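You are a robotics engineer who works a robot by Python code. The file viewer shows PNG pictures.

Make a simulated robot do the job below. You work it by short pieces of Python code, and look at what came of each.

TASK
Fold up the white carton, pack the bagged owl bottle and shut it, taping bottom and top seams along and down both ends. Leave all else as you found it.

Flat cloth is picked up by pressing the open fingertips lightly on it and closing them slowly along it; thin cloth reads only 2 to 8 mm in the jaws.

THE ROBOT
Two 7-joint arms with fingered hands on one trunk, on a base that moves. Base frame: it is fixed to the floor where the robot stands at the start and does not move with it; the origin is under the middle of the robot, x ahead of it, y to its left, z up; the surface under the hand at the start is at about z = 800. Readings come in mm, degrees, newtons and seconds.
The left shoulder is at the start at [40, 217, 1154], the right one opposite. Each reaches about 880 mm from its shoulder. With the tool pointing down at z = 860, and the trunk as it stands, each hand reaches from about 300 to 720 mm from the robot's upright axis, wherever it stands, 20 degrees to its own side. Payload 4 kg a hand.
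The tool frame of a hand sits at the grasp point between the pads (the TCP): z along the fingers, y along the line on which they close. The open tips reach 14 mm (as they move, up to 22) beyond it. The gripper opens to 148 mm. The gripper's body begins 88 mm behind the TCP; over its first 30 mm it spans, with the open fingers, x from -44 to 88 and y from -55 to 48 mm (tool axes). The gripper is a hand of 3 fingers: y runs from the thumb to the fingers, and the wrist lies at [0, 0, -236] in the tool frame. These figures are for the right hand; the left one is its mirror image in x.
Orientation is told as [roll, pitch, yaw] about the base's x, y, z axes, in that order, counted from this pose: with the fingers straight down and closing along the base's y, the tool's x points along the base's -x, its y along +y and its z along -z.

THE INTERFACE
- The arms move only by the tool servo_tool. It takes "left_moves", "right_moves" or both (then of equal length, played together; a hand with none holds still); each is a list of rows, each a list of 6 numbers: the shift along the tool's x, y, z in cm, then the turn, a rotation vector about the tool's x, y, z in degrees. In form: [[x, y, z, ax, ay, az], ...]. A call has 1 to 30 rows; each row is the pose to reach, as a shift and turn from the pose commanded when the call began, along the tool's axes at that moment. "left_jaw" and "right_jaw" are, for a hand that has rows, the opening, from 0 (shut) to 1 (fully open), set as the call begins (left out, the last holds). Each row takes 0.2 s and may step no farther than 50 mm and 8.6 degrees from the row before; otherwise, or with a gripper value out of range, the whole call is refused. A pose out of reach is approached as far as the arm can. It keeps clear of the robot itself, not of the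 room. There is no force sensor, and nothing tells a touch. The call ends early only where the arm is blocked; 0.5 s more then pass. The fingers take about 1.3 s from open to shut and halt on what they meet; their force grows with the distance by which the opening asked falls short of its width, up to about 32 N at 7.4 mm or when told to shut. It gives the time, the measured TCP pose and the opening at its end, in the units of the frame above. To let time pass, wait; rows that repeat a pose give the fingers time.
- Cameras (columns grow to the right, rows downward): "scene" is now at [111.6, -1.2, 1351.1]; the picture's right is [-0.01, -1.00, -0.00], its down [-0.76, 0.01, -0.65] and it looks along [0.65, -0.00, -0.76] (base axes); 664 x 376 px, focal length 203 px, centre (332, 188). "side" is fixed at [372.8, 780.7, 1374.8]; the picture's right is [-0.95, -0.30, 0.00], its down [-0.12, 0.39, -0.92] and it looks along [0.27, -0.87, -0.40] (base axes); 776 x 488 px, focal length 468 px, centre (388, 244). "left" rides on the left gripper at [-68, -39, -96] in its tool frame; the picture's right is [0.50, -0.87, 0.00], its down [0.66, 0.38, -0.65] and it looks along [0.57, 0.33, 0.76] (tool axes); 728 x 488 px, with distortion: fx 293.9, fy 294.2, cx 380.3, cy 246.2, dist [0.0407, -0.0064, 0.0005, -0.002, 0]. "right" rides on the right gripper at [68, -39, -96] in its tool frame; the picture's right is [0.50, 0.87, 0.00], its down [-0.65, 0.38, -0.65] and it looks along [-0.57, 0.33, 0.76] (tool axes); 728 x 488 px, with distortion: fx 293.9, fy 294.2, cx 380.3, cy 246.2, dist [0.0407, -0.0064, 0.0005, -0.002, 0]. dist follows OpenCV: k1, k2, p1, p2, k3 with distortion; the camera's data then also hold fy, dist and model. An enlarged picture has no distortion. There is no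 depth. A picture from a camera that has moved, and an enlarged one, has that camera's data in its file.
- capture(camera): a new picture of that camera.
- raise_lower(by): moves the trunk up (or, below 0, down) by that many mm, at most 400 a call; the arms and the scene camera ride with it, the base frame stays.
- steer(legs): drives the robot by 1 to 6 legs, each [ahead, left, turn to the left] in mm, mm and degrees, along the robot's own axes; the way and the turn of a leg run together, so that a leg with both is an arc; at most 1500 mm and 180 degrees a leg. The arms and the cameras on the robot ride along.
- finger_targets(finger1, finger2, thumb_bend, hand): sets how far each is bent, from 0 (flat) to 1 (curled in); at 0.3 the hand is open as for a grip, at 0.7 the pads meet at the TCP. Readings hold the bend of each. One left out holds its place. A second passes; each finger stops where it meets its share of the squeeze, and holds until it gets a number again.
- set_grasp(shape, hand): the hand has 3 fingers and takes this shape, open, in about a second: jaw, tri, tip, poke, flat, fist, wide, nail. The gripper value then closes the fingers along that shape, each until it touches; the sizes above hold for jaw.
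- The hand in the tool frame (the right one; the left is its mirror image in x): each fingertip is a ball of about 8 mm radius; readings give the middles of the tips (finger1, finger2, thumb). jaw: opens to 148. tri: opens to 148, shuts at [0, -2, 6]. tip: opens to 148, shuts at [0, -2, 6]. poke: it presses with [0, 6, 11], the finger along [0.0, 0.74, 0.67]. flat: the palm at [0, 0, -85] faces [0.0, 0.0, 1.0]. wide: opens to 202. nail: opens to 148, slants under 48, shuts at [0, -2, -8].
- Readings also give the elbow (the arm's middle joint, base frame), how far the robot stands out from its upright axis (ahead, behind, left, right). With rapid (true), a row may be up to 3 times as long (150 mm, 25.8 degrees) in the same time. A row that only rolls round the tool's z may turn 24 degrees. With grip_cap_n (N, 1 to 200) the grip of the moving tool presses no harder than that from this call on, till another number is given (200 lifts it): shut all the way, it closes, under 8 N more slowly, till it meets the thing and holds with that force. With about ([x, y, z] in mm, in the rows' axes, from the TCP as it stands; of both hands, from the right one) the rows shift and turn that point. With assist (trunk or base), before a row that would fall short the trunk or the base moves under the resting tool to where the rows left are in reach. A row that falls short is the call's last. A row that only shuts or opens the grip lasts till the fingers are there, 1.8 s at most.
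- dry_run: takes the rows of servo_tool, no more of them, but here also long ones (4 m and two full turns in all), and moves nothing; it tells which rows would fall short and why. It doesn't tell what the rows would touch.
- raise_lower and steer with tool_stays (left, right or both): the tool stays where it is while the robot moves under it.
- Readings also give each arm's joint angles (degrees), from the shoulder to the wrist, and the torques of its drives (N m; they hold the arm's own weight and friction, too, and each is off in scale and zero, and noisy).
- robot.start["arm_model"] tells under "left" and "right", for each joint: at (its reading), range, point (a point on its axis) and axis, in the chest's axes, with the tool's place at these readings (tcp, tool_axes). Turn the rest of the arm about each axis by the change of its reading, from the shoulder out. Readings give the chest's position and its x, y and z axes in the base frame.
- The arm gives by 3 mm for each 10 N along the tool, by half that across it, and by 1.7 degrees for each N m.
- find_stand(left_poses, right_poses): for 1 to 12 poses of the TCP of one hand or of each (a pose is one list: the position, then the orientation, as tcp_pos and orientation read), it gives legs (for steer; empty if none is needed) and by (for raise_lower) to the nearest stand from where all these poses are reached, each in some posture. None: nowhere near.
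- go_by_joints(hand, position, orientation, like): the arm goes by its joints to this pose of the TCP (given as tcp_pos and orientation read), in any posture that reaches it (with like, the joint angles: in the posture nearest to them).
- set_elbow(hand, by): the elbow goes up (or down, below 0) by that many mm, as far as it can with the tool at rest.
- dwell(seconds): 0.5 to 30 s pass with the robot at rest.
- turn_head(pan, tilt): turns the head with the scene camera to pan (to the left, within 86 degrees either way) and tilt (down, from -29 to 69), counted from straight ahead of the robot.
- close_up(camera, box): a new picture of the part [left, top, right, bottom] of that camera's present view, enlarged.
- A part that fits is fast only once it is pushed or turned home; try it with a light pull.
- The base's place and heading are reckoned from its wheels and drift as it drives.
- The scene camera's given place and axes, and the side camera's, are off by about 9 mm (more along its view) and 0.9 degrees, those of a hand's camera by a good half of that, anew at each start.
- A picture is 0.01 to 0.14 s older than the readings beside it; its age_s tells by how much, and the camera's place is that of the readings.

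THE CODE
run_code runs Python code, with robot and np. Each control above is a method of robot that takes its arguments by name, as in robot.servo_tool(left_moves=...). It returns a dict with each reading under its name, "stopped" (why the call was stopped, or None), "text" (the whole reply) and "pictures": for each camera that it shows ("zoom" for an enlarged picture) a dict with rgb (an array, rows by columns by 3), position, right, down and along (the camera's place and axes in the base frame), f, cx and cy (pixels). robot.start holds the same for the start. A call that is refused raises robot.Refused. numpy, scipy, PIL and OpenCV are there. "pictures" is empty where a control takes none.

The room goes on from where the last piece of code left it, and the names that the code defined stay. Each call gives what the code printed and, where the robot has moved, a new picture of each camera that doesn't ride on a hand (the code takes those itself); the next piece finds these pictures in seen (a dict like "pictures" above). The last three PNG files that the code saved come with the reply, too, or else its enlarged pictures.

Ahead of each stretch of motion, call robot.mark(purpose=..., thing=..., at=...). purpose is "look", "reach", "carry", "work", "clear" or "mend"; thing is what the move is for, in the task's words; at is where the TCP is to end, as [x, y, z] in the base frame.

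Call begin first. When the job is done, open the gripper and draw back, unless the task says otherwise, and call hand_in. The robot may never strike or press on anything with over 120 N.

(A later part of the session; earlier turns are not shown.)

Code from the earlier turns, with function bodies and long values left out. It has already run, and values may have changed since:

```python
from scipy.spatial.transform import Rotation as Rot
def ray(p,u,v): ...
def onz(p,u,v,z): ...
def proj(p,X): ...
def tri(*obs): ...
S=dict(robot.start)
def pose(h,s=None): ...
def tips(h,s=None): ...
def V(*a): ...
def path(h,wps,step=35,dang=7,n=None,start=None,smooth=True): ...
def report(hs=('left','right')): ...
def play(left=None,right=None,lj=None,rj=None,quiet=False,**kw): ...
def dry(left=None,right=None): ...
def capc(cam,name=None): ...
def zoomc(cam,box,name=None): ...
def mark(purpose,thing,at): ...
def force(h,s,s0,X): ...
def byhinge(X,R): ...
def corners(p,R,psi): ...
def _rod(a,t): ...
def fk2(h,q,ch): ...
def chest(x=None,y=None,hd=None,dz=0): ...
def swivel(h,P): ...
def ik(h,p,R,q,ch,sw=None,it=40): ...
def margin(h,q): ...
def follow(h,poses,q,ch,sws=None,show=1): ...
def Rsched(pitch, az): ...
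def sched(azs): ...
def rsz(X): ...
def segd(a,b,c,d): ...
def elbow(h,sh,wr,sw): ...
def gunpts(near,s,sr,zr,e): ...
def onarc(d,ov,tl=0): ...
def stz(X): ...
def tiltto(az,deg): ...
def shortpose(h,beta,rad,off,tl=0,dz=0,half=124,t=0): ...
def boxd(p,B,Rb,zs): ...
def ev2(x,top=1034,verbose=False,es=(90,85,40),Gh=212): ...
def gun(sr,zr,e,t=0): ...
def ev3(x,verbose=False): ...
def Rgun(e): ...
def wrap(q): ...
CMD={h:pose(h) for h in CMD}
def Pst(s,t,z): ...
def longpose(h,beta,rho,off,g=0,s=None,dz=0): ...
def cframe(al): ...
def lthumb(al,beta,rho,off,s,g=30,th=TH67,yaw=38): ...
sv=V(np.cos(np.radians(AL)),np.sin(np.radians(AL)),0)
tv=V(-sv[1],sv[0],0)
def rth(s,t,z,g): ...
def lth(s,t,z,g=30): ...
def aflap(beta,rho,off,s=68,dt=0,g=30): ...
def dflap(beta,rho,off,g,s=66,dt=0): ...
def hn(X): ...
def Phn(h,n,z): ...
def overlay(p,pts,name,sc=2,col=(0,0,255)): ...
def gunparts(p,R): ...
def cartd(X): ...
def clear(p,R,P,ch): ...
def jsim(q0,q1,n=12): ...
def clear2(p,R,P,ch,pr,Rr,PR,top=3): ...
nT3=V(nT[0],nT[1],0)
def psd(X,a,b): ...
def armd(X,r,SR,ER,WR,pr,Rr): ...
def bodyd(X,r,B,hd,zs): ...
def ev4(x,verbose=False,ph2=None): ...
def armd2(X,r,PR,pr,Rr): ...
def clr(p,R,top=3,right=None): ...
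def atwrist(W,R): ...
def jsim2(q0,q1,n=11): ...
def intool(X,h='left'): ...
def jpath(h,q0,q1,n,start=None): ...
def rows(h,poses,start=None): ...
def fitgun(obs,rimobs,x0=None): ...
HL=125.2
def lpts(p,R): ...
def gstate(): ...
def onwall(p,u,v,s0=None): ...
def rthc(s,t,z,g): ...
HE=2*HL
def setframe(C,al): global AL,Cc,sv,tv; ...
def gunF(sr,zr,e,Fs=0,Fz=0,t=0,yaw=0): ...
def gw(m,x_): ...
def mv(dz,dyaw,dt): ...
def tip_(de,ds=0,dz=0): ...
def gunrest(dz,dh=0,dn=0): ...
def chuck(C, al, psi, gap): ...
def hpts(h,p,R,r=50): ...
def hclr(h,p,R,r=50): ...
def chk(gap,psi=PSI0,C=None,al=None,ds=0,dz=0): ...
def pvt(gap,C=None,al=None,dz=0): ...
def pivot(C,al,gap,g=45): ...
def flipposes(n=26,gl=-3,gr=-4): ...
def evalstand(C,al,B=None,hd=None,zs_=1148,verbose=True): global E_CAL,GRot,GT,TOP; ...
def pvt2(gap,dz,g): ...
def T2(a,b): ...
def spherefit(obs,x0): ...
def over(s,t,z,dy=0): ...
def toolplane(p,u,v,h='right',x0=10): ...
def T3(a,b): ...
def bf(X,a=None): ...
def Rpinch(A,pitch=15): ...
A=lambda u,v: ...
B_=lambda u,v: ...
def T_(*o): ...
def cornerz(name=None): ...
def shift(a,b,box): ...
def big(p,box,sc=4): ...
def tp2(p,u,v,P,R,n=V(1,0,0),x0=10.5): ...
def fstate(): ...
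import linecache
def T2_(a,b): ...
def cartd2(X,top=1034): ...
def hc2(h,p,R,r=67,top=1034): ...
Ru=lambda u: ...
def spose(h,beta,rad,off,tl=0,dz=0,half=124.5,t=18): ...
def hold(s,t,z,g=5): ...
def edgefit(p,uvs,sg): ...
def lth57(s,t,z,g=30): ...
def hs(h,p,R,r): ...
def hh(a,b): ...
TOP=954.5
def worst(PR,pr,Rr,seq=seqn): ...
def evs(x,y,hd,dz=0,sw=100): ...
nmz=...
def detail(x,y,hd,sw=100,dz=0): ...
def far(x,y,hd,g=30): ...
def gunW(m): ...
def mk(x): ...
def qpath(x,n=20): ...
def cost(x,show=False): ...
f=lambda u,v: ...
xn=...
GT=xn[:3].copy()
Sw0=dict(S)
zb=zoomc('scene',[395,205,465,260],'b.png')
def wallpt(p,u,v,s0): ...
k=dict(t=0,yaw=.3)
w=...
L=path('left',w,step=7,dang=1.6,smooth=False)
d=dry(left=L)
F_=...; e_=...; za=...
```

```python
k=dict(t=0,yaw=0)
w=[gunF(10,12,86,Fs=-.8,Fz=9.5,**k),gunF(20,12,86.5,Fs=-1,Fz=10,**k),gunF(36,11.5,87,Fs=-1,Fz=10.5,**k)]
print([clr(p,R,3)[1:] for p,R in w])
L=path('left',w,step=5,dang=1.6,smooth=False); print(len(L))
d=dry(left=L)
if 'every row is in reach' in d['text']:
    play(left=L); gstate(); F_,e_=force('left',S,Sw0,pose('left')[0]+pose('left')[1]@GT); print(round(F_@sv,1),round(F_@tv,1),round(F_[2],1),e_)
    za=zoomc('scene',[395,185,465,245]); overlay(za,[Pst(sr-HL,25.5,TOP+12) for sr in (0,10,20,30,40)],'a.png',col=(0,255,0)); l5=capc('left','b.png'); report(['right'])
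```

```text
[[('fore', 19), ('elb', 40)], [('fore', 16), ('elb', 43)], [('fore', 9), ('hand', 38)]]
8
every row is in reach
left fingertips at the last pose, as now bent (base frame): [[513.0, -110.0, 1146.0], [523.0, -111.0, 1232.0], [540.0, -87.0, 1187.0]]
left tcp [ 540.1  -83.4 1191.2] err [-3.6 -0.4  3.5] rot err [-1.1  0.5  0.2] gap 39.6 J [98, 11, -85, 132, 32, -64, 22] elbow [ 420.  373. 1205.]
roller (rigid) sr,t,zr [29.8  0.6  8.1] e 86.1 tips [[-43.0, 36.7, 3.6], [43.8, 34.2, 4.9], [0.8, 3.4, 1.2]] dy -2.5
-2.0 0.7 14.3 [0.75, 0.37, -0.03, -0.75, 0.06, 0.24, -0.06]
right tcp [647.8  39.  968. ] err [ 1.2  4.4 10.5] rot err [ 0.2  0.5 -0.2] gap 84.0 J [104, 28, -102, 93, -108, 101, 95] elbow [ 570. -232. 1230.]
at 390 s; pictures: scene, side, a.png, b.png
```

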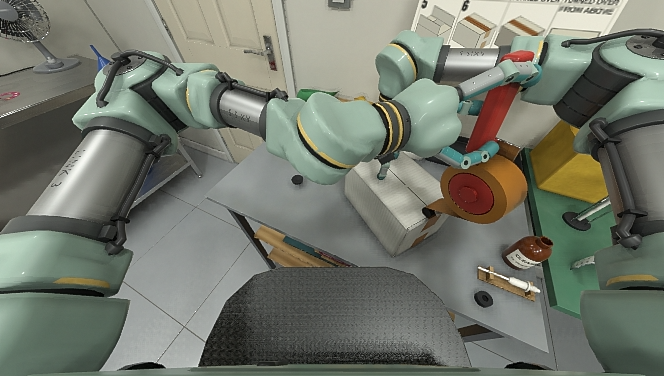

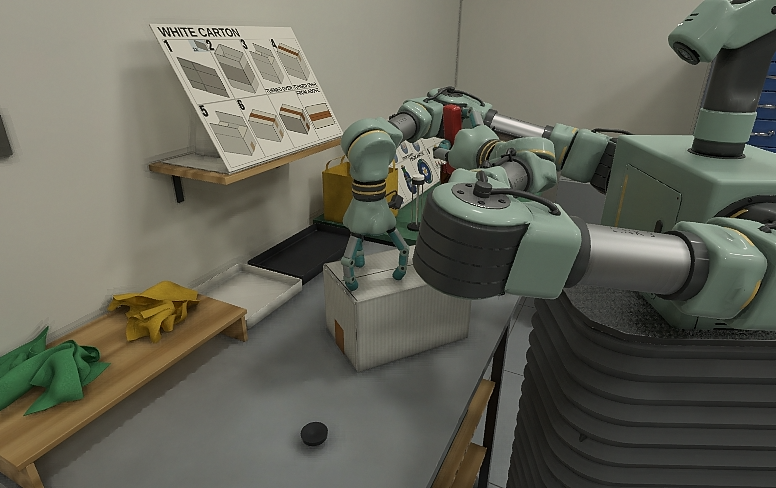

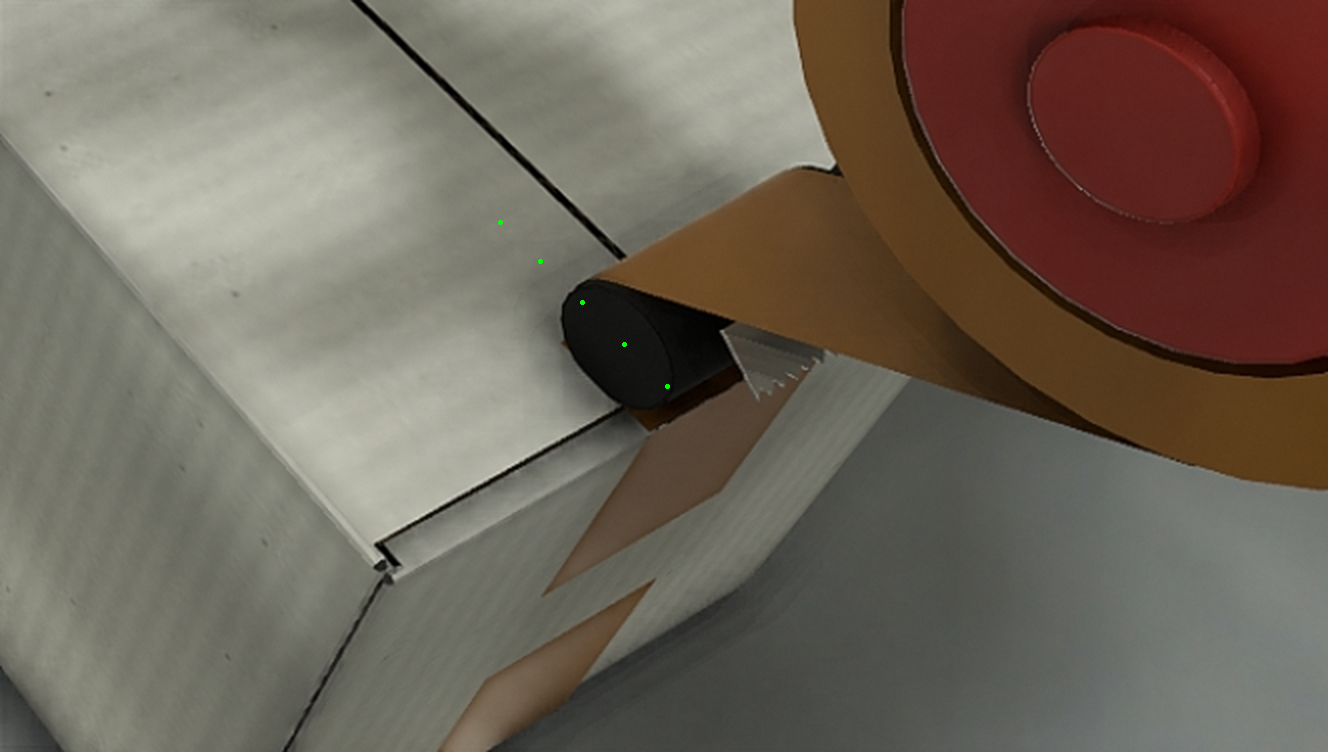

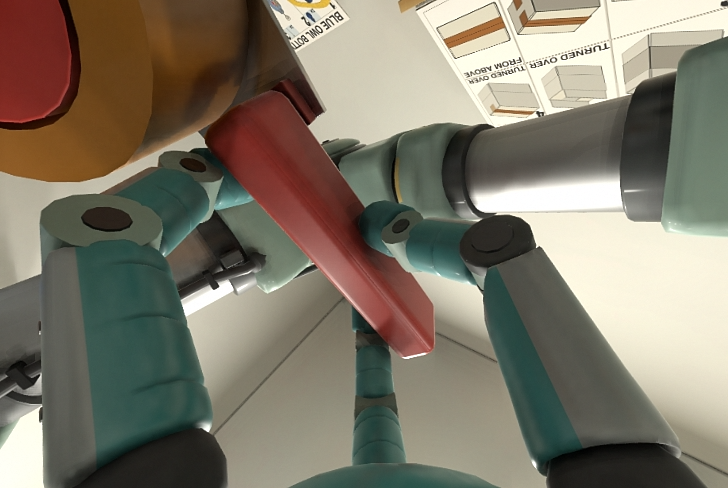

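```python
w=[gunF(36,12,86.5,Fs=-2.4,Fz=9,**k),gunF(38,12,86,Fs=-3.4,Fz=8.5,**k)]
print([clr(p,R,3)[1:] for p,R in w],[np.round(stz(p+R@GT)+V(HL,0,-TOP),1) for p,R in [CMD['left']]+w])
L=path('left',w,step=5,dang=1.3,smooth=False); print(len(L))
play(left=L); gstate(); F_,e_=force('left',S,Sw0,pose('left')[0]+pose('left')[1]@GT); print(round(F_@sv,1),round(F_@tv,1),round(F_[2],1),e_)
za=zoomc('scene',[390,180,460,240]); overlay(za,[Pst(sr-HL,25.5,TOP+12) for sr in (0,10,20,30,40,50,60)],'a.png',col=(0,255,0)); l5=capc('left','b.png')
```

```text
[[('fore', 9), ('hand', 36)], [('fore', 7), ('hand', 32)]] [array([37.2,  0. ,  4.6]), array([52.3,  0. ,  7.8]), array([64.6, -0. ,  9.6])]
6
left tcp [ 545.9  -76.9 1192.5] err [-2.7  1.1  0.9] rot err [0.1 0.3 0.2] gap 39.6 J [101, 12, -87, 131, 33, -61, 17] elbow [ 416.  375. 1226.]
roller (rigid) sr,t,zr [63.1  3.8 10.4] e 92.2 tips [[-44.3, 35.3, 5.3], [42.6, 35.4, 4.8], [0.8, 3.4, 1.2]] dy 0.1
-1.4 1.3 7.6 [1.68, 0.63, 0.01, -1.72, 0.23, 0.24, 0.04]
at 392 s; pictures: scene, side, a.png, b.png
```

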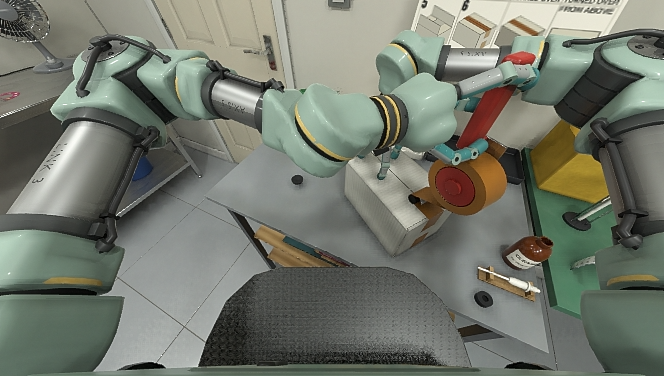

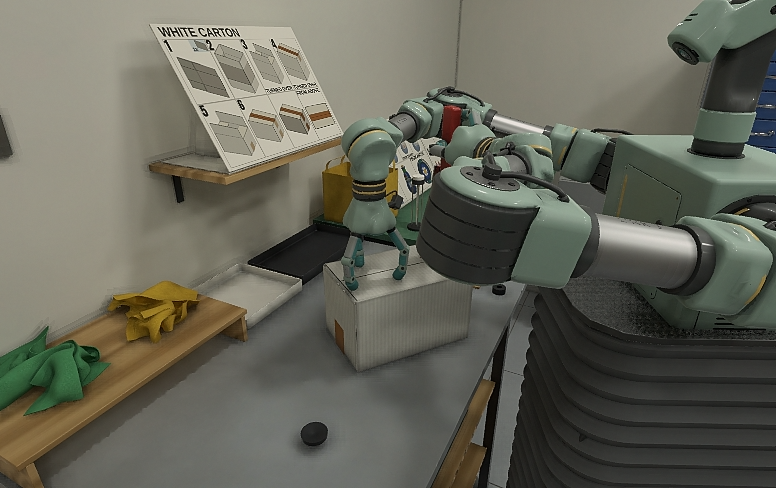

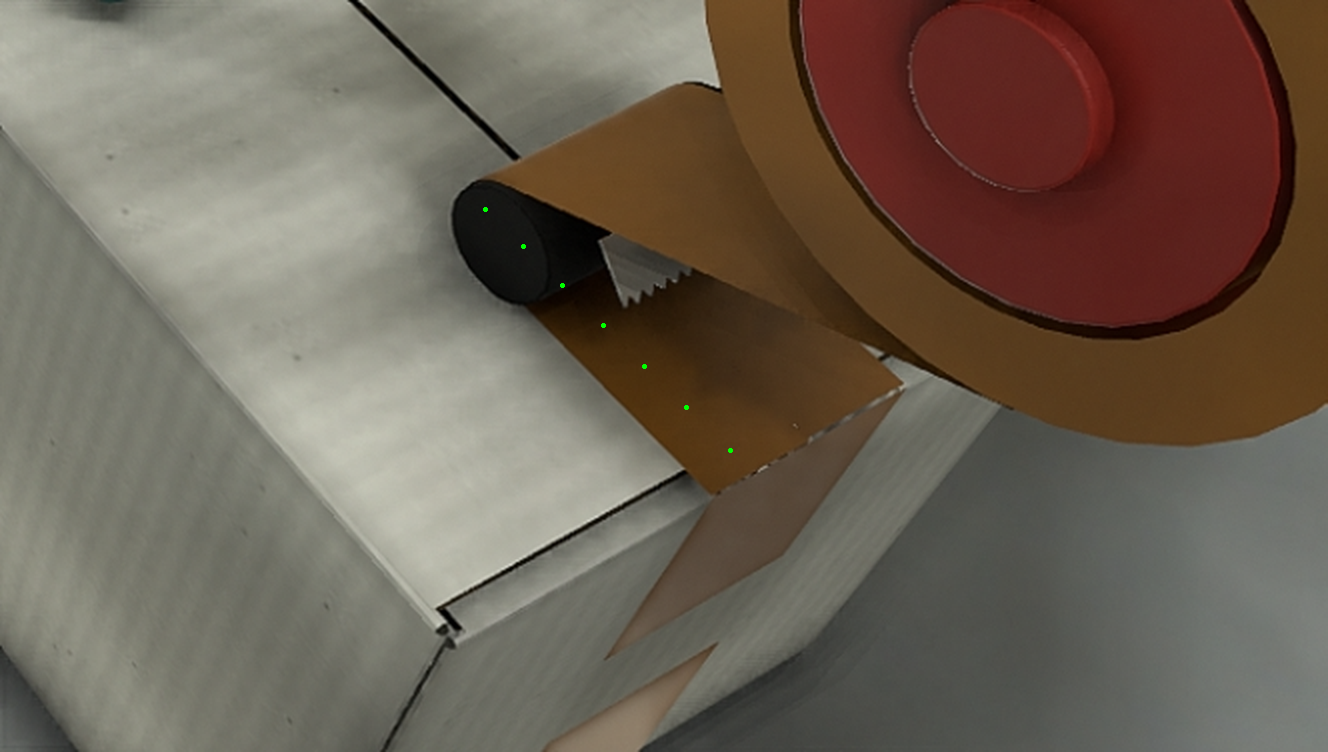

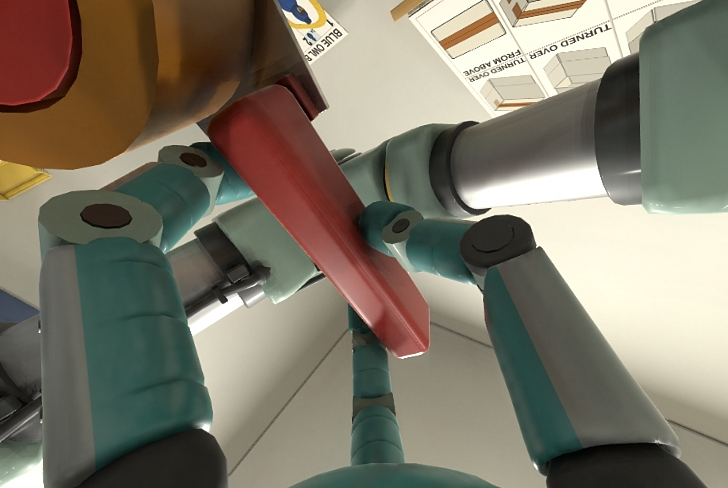

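```python
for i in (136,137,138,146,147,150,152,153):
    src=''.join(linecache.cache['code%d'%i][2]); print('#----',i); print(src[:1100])
ch=chest(); qR=np.array(S['right_joint angles'])
pr,Rr=pose('right')
rw=[(pr+V(0,0,22)-3*tv,Rr),rthc(58,-40,TOP+30,15),rthc(50,-58,TOP+20,30),rthc(50,-58,TOP+8,30)]
Rr_=path('right',rw,step=18,dang=6,start=(pr,Rr)); o=follow('right',Rr_,qR,ch,show=3)
g_=gunF(53,12,89)
print([clr(*g_,2,(P,p,R))[-1] if clr(*g_,2,(P,p,R))[0][0]=='cart' else clr(*g_,1,(P,p,R))[0] for (q,ok,P),(p,R) in zip(o,Rr_)])
RT2=(o[-1][2],)+Rr_[-1]
for sr,e in [(53,89),(70,82),(100,72),(140,62),(180,55),(212,49),(236,45)]: print(sr,[c for c in clr(*gunF(sr,12,e),4,RT2) if c[0]!='cart'][:2])
```

```text
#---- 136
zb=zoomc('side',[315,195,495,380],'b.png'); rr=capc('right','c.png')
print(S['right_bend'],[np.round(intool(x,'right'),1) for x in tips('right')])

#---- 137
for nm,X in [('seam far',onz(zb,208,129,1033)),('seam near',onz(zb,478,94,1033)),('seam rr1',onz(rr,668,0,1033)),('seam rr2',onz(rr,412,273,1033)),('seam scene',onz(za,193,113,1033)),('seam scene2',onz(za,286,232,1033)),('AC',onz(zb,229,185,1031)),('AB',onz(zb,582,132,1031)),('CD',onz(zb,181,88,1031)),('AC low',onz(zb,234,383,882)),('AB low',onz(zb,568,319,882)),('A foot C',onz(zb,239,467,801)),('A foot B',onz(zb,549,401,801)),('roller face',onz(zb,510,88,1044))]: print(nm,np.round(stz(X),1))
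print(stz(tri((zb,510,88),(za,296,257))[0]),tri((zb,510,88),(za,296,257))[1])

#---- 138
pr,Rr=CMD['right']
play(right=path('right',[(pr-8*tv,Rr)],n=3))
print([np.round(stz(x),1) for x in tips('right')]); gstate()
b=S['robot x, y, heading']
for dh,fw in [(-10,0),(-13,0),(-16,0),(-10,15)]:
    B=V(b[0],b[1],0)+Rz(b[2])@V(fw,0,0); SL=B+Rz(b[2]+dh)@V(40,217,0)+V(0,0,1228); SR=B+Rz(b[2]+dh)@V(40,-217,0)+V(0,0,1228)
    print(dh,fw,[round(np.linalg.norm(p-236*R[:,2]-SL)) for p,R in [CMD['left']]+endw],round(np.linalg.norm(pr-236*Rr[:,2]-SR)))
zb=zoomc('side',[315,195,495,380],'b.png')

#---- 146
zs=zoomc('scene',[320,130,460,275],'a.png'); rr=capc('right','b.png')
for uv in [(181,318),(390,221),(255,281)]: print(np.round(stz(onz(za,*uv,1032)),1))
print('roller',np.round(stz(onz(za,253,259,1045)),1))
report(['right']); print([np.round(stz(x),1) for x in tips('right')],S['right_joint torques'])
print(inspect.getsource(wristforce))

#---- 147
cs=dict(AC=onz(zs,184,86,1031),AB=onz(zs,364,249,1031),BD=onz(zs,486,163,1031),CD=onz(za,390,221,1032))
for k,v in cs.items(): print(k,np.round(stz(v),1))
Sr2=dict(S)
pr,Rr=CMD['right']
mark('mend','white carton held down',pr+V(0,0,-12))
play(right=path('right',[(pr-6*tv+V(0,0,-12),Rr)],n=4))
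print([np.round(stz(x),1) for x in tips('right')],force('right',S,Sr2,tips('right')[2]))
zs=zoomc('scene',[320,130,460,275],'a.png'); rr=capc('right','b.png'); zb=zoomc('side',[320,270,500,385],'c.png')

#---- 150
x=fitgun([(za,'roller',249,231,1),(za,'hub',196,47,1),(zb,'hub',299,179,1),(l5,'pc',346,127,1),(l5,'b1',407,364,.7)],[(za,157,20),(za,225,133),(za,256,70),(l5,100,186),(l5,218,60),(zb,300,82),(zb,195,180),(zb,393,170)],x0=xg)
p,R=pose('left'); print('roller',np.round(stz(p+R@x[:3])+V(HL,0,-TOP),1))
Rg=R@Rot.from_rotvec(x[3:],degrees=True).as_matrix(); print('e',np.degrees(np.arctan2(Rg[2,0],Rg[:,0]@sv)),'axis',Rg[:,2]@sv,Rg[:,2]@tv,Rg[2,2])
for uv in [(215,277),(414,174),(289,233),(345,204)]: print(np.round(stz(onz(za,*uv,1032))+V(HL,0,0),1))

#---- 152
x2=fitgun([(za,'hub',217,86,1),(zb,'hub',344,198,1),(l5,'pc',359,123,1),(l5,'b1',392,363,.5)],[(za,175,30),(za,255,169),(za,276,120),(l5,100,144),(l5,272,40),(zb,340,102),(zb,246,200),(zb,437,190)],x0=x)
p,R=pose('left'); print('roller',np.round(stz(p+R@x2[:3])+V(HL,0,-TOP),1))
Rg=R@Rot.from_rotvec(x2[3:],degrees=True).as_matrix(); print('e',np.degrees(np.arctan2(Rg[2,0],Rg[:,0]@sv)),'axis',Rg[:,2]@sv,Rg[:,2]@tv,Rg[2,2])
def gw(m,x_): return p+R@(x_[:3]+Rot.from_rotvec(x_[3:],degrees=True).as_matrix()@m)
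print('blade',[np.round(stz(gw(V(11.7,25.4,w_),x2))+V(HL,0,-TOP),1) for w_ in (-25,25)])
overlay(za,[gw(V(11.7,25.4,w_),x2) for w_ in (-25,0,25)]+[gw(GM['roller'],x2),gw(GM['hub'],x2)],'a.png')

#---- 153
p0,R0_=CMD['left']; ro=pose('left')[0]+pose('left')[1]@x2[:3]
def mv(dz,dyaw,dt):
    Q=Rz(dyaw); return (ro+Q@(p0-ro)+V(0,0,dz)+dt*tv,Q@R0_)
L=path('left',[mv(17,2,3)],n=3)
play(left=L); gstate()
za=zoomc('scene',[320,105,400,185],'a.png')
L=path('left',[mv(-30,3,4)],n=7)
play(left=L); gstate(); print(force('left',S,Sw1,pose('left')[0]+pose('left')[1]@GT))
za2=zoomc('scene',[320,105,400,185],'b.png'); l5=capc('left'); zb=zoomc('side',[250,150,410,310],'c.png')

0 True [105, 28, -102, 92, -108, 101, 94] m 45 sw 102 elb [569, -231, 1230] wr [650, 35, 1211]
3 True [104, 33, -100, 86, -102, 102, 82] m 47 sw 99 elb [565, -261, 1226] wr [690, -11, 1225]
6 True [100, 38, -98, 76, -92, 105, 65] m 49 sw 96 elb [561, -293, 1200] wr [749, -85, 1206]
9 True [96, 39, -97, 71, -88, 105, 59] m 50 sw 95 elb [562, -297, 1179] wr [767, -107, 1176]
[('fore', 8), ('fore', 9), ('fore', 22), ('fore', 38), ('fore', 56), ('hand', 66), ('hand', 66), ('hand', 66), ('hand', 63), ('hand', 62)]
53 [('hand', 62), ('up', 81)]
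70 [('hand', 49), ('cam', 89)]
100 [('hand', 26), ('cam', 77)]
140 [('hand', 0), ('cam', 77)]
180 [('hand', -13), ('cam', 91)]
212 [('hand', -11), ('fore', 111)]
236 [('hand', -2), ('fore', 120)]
at 392 s; pictures: none, as the robot has not moved
```

```python
p,R=CMD['left']; pr,Rr=CMD['right']; pa=pose('right')[0]
Sr1=dict(S)
mark('work','white carton held down',rthc(50,-66,TOP+6,30)[0])
play(left=[(p+V(0,0,-2),R),(p+V(0,0,-4),R),(p+V(0,0,-4),R),(p+V(0,0,-4),R)],right=[(pr,Rr),(pr+V(0,0,8),Rr),(pr+V(0,0,17),Rr),(pr+V(0,0,27)-3*tv,Rr)]); gstate()
Sr0=dict(S); print('right was',force('right',Sr1,Sr0,pose('right')[0]))
F_,e_=force('left',S,Sw0,pose('left')[0]+pose('left')[1]@GT); print(round(F_@sv,1),round(F_@tv,1),round(F_[2],1))
print([np.round(stz(x),1) for x in tips('right')]); report(['right'])
za=zoomc('scene',[335,140,475,260],'a.png'); zS=zoomc('side',[310,230,490,345],'zS.png')
```

```text
left tcp [ 545.9  -79.2 1191.3] err [-2.7 -1.2  3.7] rot err [ 0.1  0.  -0.1] gap 38.9 J [101, 12, -87, 131, 32, -62, 17] elbow [ 414.  376. 1223.]
right tcp [648.8  36.1 990.3] err [0.1 3.7 5.8] rot err [ 0.1 -0.1 -0.2] gap 83.7 J [107, 28, -102, 93, -108, 103, 94] elbow [ 566. -233. 1242.]
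roller (rigid) sr,t,zr [62.   1.4  9.3] e 92.4 tips [[-44.3, 35.3, 5.3], [42.7, 37.2, 5.1], [0.8, 3.4, 1.2]] dy 1.9
right was (array([ 1.3, -0.1, 12.4]), [-0.03, 0.69, 0.34, 1.12, -0.14, -0.06, 0.02])
-1.7 1.5 13.8
[array([ 25.3,  38.9, 984.1]), array([111.7,  36.7, 984.7]), array([ 67.4, -36.3, 984.3])]
right tcp [648.8  36.1 990.3] err [0.1 3.7 5.8] rot err [ 0.1 -0.1 -0.2] gap 83.7 J [107, 28, -102, 93, -108, 103, 94] elbow [ 566. -233. 1242.]
at 393 s; pictures: scene, side, a.png, zS.png
```

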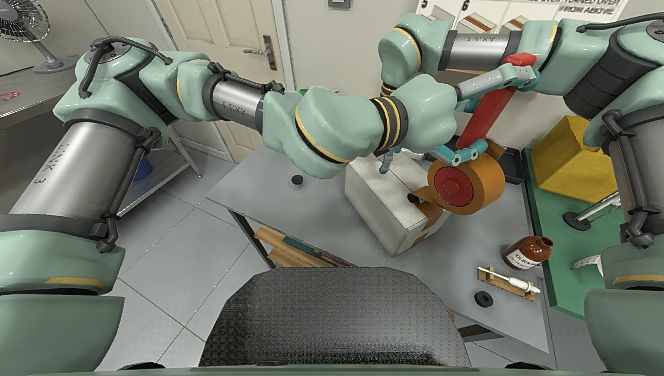

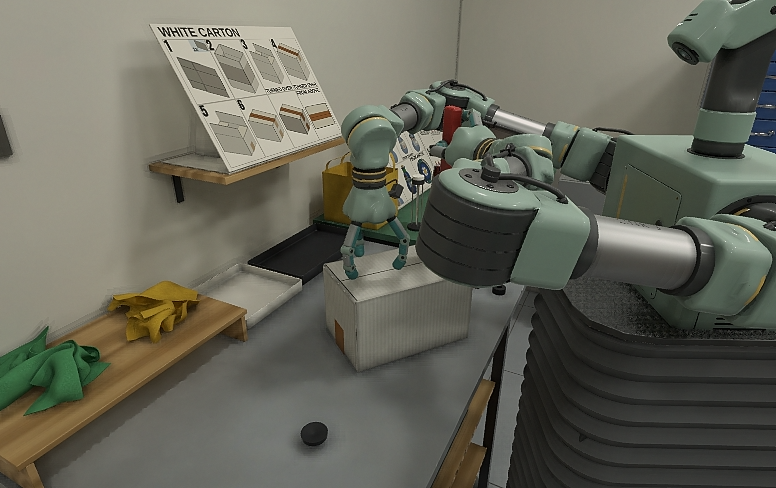

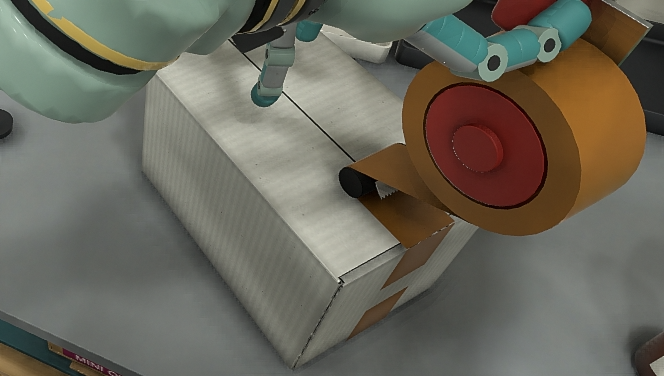

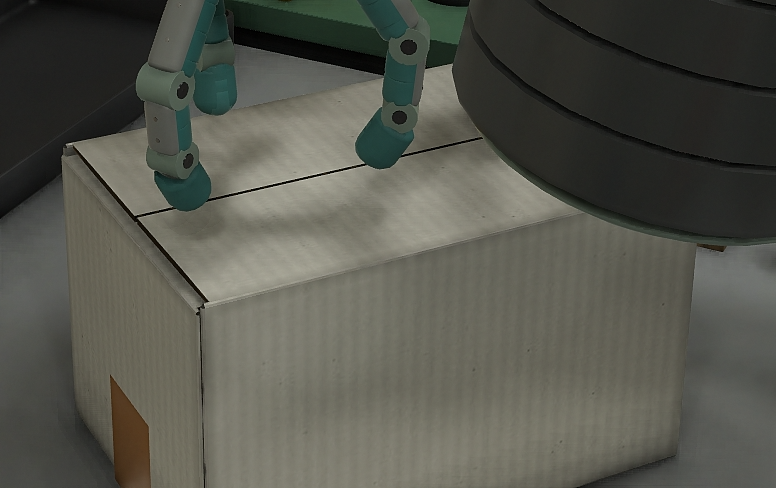

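```python
CMD['right']=(CMD['right'][0]+V(0,3.5,5.8),CMD['right'][1])
print('seam',[np.round(stz(onz(p_,u,v,954)),1) for p_,u,v in [(zS,137,216),(zS,480,139),(za,230,38),(za,353,160)]])
rw=[rthc(58,-45,TOP+32,15),rthc(50,-66,TOP+22,30),rthc(50,-66,TOP+10,30),rthc(50,-67,TOP-5,30)]
Rr_=path('right',rw,step=15,dang=5); print(len(Rr_))
d=dry(right=Rr_)
if 'every row is in reach' in d['text']:
    play(right=Rr_,rj=0.0)
    print([np.round(stz(x),1) for x in tips('right')],force('right',S,Sr0,tips('right')[2])); gstate()
    za=zoomc('scene',[335,130,475,260],'a.png'); zS=zoomc('side',[310,230,490,345],'zS.png'); rr=capc('right','rr.png')
```

```text
seam [array([121.4,   0.5, 954. ]), array([-54.2,   2.9, 954. ]), array([119. ,  -1.7, 954. ]), array([-47.7,   1.4, 954. ])]
11
every row is in reach
right fingertips at the last pose, as now bent (base frame): [[643.0, -45.0, 966.0], [704.0, 16.0, 966.0], [720.0, -60.0, 929.0]]
right tcp [692.8 -34.2 965.5] err [ 2.8 -3.7  6.8] rot err [ 0.4  0.  -0.1] gap 11.1 J [96, 39, -97, 70, -88, 106, 57] elbow [ 562. -304. 1177.]
[array([ 34.3, -57.4, 965.5]), array([ 64.4, -57.8, 964.4]), array([ 49.5, -68.3, 962.1])] (array([ 3.6, -4.2, 13.4]), [0.48, 0.58, -0.2, 0.82, -0.01, -0.11, 0.01])
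roller (rigid) sr,t,zr [62.5  1.1  8.7] e 92.5 tips [[-44.4, 34.3, 5.0], [42.7, 37.2, 5.1], [0.8, 3.4, 1.2]] dy 2.9
at 396 s; pictures: scene, side, a.png, zS.png, rr.png
```

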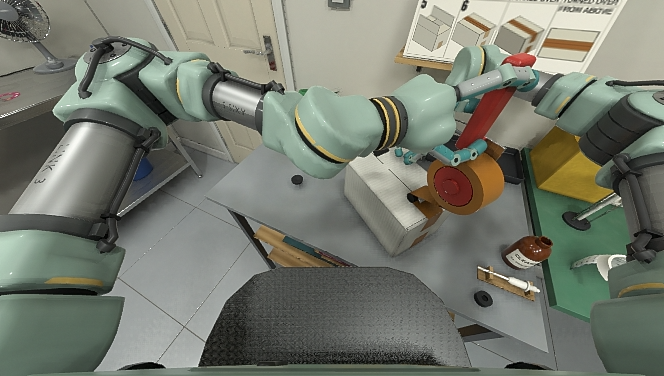

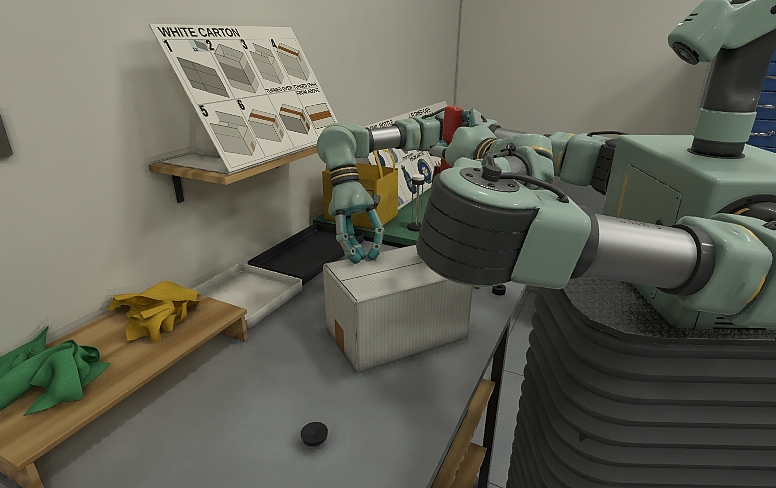

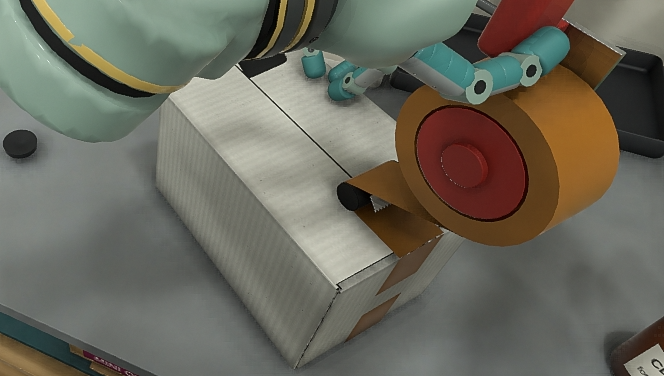

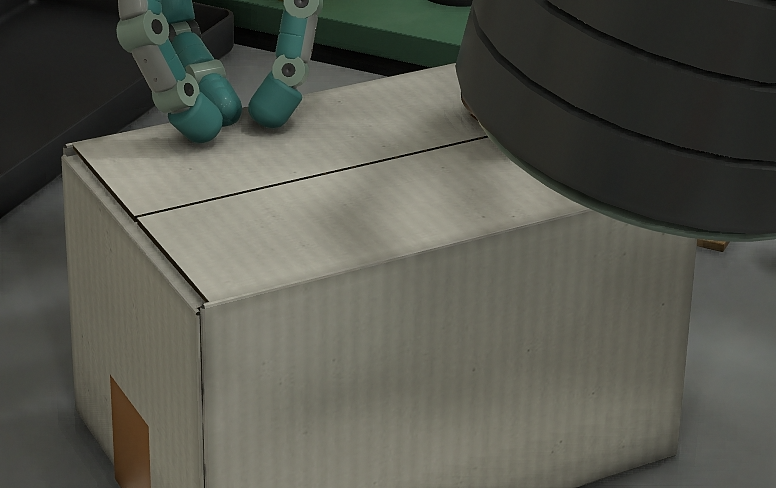

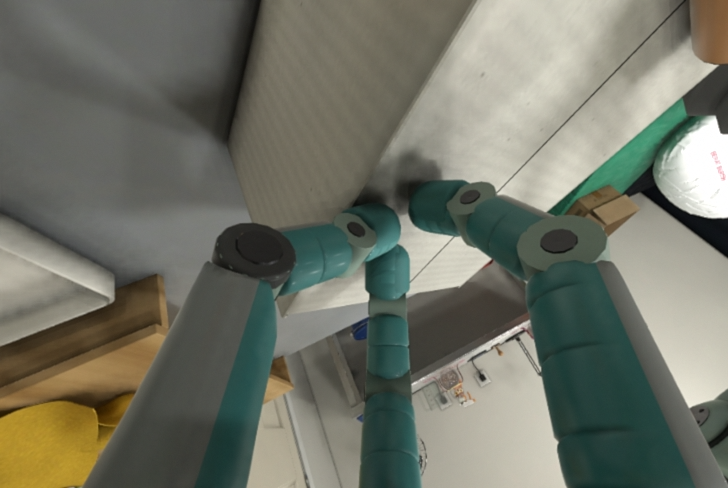

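```python
top=[gunF(sr,10,e,Fs=-1.6,Fz=Fz,t=t_,yaw=-.5) for sr,e,Fz,t_ in [(68,85,11,.5),(100,74,10,.5),(140,63,9.5,0),(180,55,9,0),(210,49,8.5,-.5)]]
print([np.round(stz(p+R@GT)+V(HL,0,-TOP),1) for p,R in [CMD['left']]+top])
L=path('left',top,step=16); print(len(L))
endw=[gunF(240,10,45,-1.5,8),gunF(HE+24,0,33),gunF(HE+32,-30,37),gunF(HE+11,-28,37,6.3),gunF(HE+11,-63,37,6.3),gunF(HE+11,-63,58,5)]
d=dry(left=L+endw)
if 'every row is in reach' in d['text']:
    mark('work','tape gun on the top seam',top[-1][0])
    play(left=L); gstate(); F_,e_=force('left',S,Sw0,pose('left')[0]+pose('left')[1]@GT)
    p,R=pose('left'); za=zoomc('scene',[330,110,460,260]); overlay(za,[Pst(sr-HL,25.5,TOP+11) for sr in (190,200,210,220,230,240,250)],'a.png',col=(0,255,0))
    l5=capc('left','b.png'); zS=zoomc('side',[280,160,480,330],'c.png'); report(['right'])
```

```text
[array([64.6, -0. ,  5.6]), array([77.5,  0.5,  3.4]), array([124.3,   0.5,   1.5]), array([175.5,   0. ,  -4.9]), array([220.3,  -0. , -11.2]), array([251.4,  -0.5, -16. ])]
22
every row is in reach
left fingertips at the last pose, as now bent (base frame): [[735.0, 113.0, 1082.0], [783.0, 151.0, 1144.0], [774.0, 149.0, 1090.0]]
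left tcp [ 765.9  139.7 1144.9] err [-1.6 -1.5  0.9] rot err [-1.1  1.  -0.3] gap 41.1 J [99, 26, -105, 79, 26, 22, 6] elbow [ 370.  455. 1195.]
roller (rigid) sr,t,zr [244.    0.1 -12.4] e 59.2 tips [[-41.7, 41.1, 3.8], [44.6, 31.2, 4.6], [-1.1, 4.0, 1.0]] dy -9.9
right tcp [691.  -32.4 965.5] err [ 1.  -1.9  6.8] rot err [ 0.7  0.1 -0.1] gap 0.2 J [96, 39, -96, 70, -88, 106, 58] elbow [ 562. -301. 1173.]
at 401 s; pictures: scene, side, a.png, b.png, c.png
```

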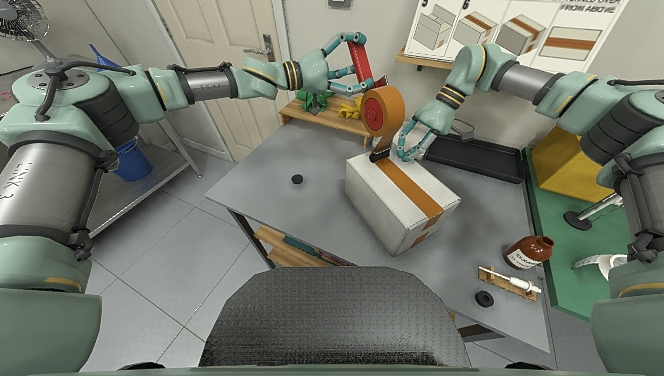

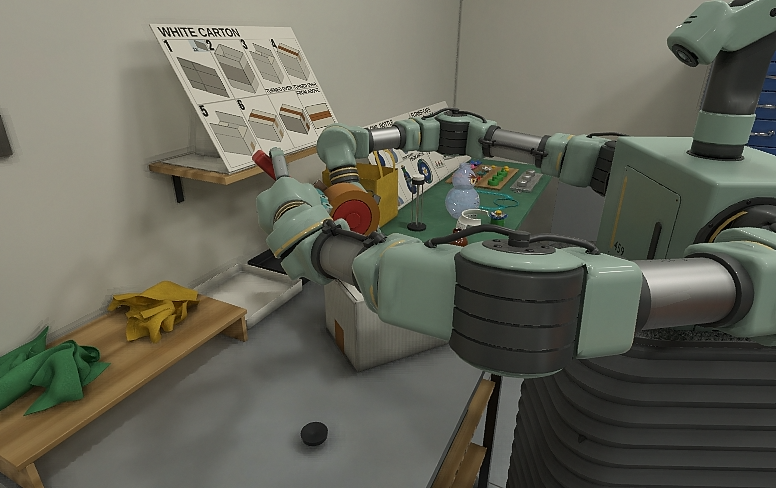

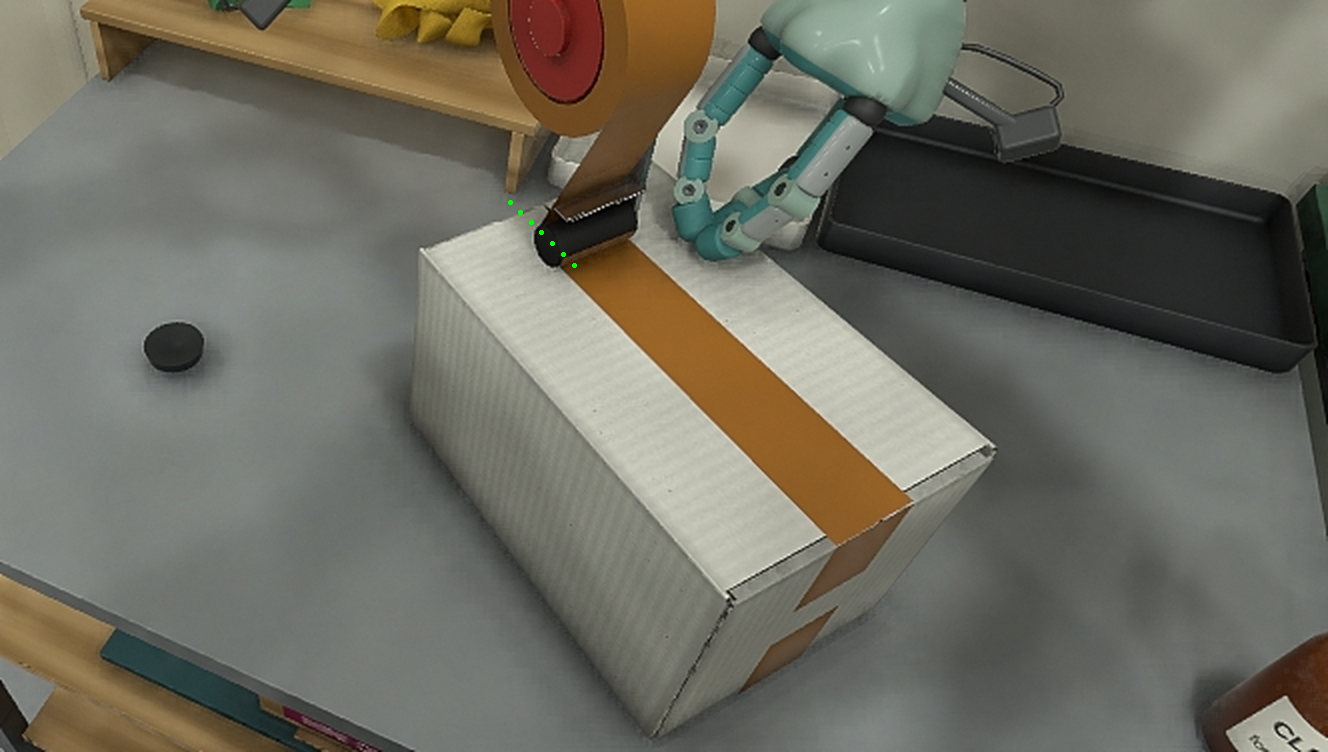

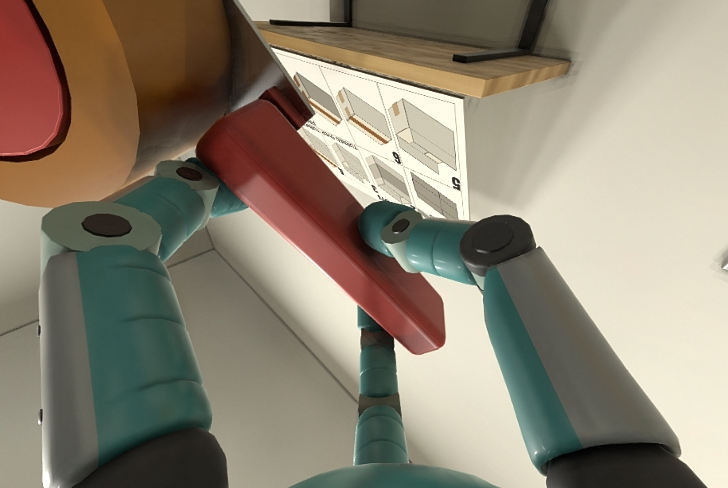

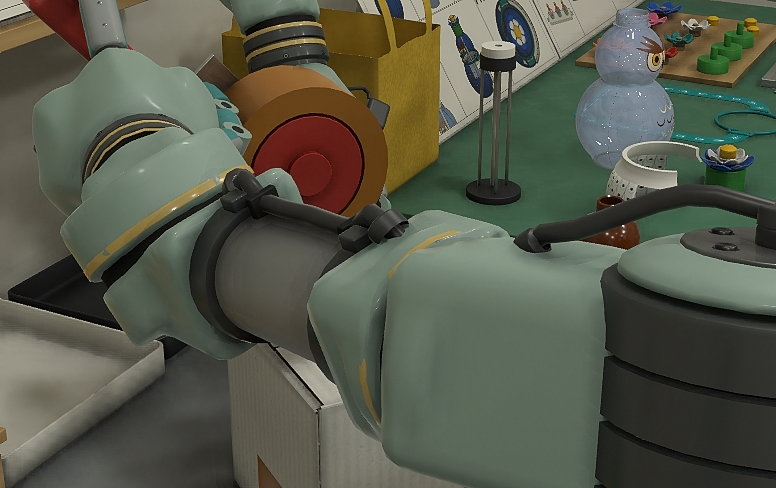

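```python
sc_=capc('scene'); zsh=zoomc('scene',[375,20,455,80],'a.png'); zg=zoomc('scene',[345,75,425,175],'b.png'); zl=zoomc('left',[400,20,620,160],'c.png')
```

```text
at 401 s; pictures: a.png, b.png, c.png
```

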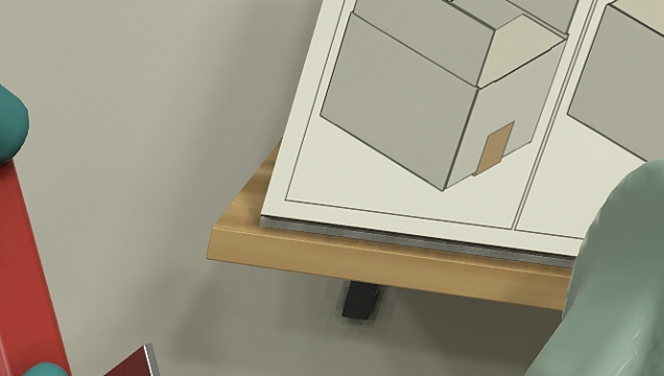

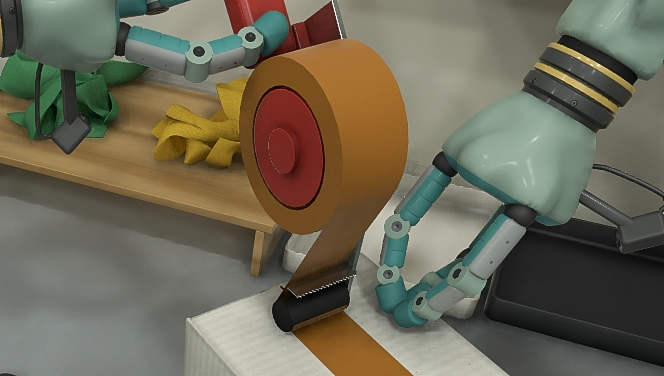

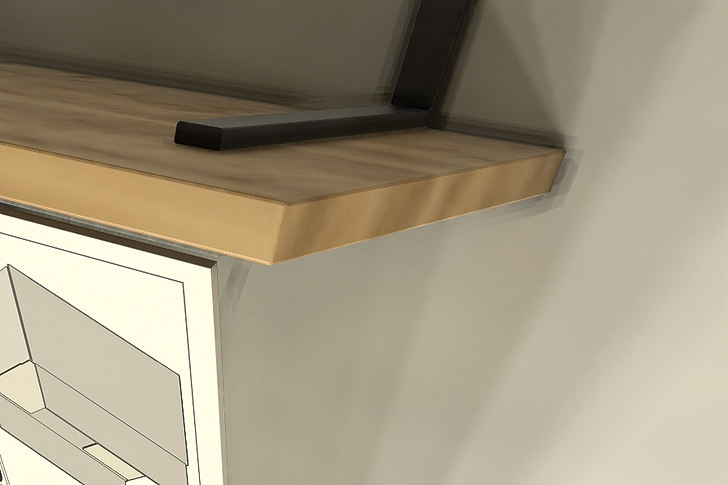

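```python
SH1,e1=tri((zsh,213,226),(zl,273,264)); SH2,e2=tri((zsh,207,258),(zl,288,205)); print(SH1,e1,SH2,e2)
xl=fitgun([(zg,'roller',282,316,1),(zg,'hub',279,151,1),(zS,'hub',310,175,.6),(l5,'pc',312,118,1),(l5,'b1',425,354,.6)],[(zg,241,110),(zg,295,235),(zg,343,140),(zg,290,55),(l5,60,205),(l5,166,110)],x0=xn)
p,R=pose('left'); print('roller',np.round(stz(p+R@xl[:3])+V(HL,0,-TOP),1))
Rg=R@Rot.from_rotvec(xl[3:],degrees=True).as_matrix(); print('e',np.degrees(np.arctan2(Rg[2,0],Rg[:,0]@sv)),'axis',Rg[:,2]@sv,Rg[:,2]@tv,Rg[2,2])
print('far corner',np.round(stz(onz(zg,186,319,952))+V(HL,0,0),1),'far edge',np.round(stz(onz(zg,275,284,953))+V(HL,0,0),1), 'tape',[np.round(stz(onz(zg,u,v,954))+V(HL,0,0),1) for u,v in [(293,331),(346,312),(335,375),(412,375)]])
eT3=V(-nT3[1],nT3[0],0)
def shelfd(X):
    d=np.array([-(X-SH1)@nT3,(X-SH1)@eT3,SH2[2]-X[2]]); return np.linalg.norm(np.maximum(d,0))
for g_ in endw:
    X,r=lpts(*g_); dd=[shelfd(x)-k_ for x,k_ in zip(X,r)]; i=int(np.argmin(dd)); print(np.round(g_[0]),round(dd[i]),nmz[i],[c for c in clr(*g_,4) if c[0]!='cart'][:2])
```

```text
[ 930.7   56.1 1129.2] [0.6, 0.6] [ 930.2   56.  1116.1] [0.2, 0.2]
[-225.8   15.8   22.9    1.9    4.8   -6.6] [ 0.6  0.5  0.8  0.  -0.9 -0.1  0.2  0.   0.2  0.9  0.2 -0.9  0.6  0.2
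 -0.3  0.5  0.4  1.2  0.6  1.5  3.1  0.5  1.3  0.3]
roller [209.    3.1  11.5]
e 49.41184755972918 axis -0.04670899975505873 -0.9988192729185923 0.013354002705429842
far corner [252.5  83.3 952. ] far edge [252.5   2.1 953. ] tape [array([201.3,  22.7, 954. ]), array([198.9, -24.5, 954. ]), array([150.8,  24. , 954. ]), array([124.9, -22.7, 954. ])]
[ 796.  172. 1134.] 155 h285 [('hand', 33), ('table', 95)]
[ 841.  218. 1090.] 149 roll0 [('hand', 33), ('wall', 86)]
[ 840.  216. 1072.] 155 roll0 [('hand', 48), ('wall', 89)]
[ 821.  197. 1072.] 159 h210 [('hand', 7), ('wall', 101)]
[ 821.  197. 1037.] 167 h250 [('hand', 21), ('table', 92)]
[ 777.  152. 1089.] 156 h285 [('hand', 4), ('table', 75)]
at 401 s; pictures: none, as the robot has not moved
```

```python
k=dict(t=-2,yaw=1.2)
w1=[gunF(226,10,47,-1.6,8.3,t=-1.5,yaw=.5),gunF(241,10,45,-1.6,8,**k)]
w2=[gunF(245,14,42,-1.6,1.5,**k),gunF(HE+20,12,37,-1,0,**k),gunF(HE+30,-6,36,-.5,0,**k),gunF(HE+30,-20,37,**k)]
print([np.round(stz(p+R@GT)+V(HL,0,-TOP),1) for p,R in [CMD['left']]+w1+w2])
L1=path('left',w1,step=12); L2=path('left',w2,step=10,dang=2.6,start=w1[-1]); print(len(L1),len(L2))
pr,Rr=CMD['right']; Rr_=path('right',[(pr+V(0,0,-6),Rr)],n=3)
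d=dry(left=L1+L2,right=Rr_)
if 'every row is in reach' in d['text']:
    play(left=L1,right=Rr_); gstate()
    za=zoomc('scene',[345,115,415,175]); overlay(za,[Pst(sr-HL,25.5,TOP+11) for sr in (220,230,240,250)],'a.png',col=(0,255,0))
    X=stz(onz(za,*proj(za,Pst(0,0,954)),954)); print([np.round(stz(x),1) for x in tips('right')],force('right',S,Sr0,tips('right')[2]))
```

```text
[array([251.4,  -0.5, -16. ]), array([267.2,  -1.5, -17.5]), array([281.3,  -2. , -18.6]), array([254.5,  -2. ,   6.4]), array([268.9,  -2. ,  14.2]), array([276.3,  -2. ,  -1.3]), array([273.9,  -2. , -13.2])]
6 15
every row is in reach
left fingertips at the last pose, as now bent (base frame): [[795.0, 175.0, 1095.0], [855.0, 225.0, 1131.0], [834.0, 212.0, 1084.0]]
right fingertips at the last pose, as now bent (base frame): [[680.0, -28.0, 952.0], [688.0, -20.0, 952.0], [690.0, -30.0, 952.0]]
left tcp [ 793.3  172.6 1134.4] err [-3.5 -0.7  0.3] rot err [-0.8  1.  -0.1] gap 41.2 J [98, 24, -108, 69, 24, 30, 9] elbow [ 380.  443. 1187.]
right tcp [691.2 -32.6 965.2] err [ 1.2 -2.1 12.5] rot err [ 1.1  0.4 -0.2] gap 0.2 J [96, 39, -96, 70, -88, 106, 57] elbow [ 559. -306. 1174.]
roller (rigid) sr,t,zr [273.9   0.8 -15.7] e 55.5 tips [[-41.0, 42.5, 3.7], [45.6, 30.6, 4.9], [-1.1, 4.0, 1.0]] dy -11.9
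[array([ 43.9, -55.5, 964.4]), array([ 55.8, -55.3, 964.1]), array([ 49.6, -62.9, 964.1])] (array([ 2.1, -3.3, 22.8]), [0.64, 0.78, -0.19, 1.14, -0.02, -0.15, 0.06])
at 403 s; pictures: scene, side, a.png
```

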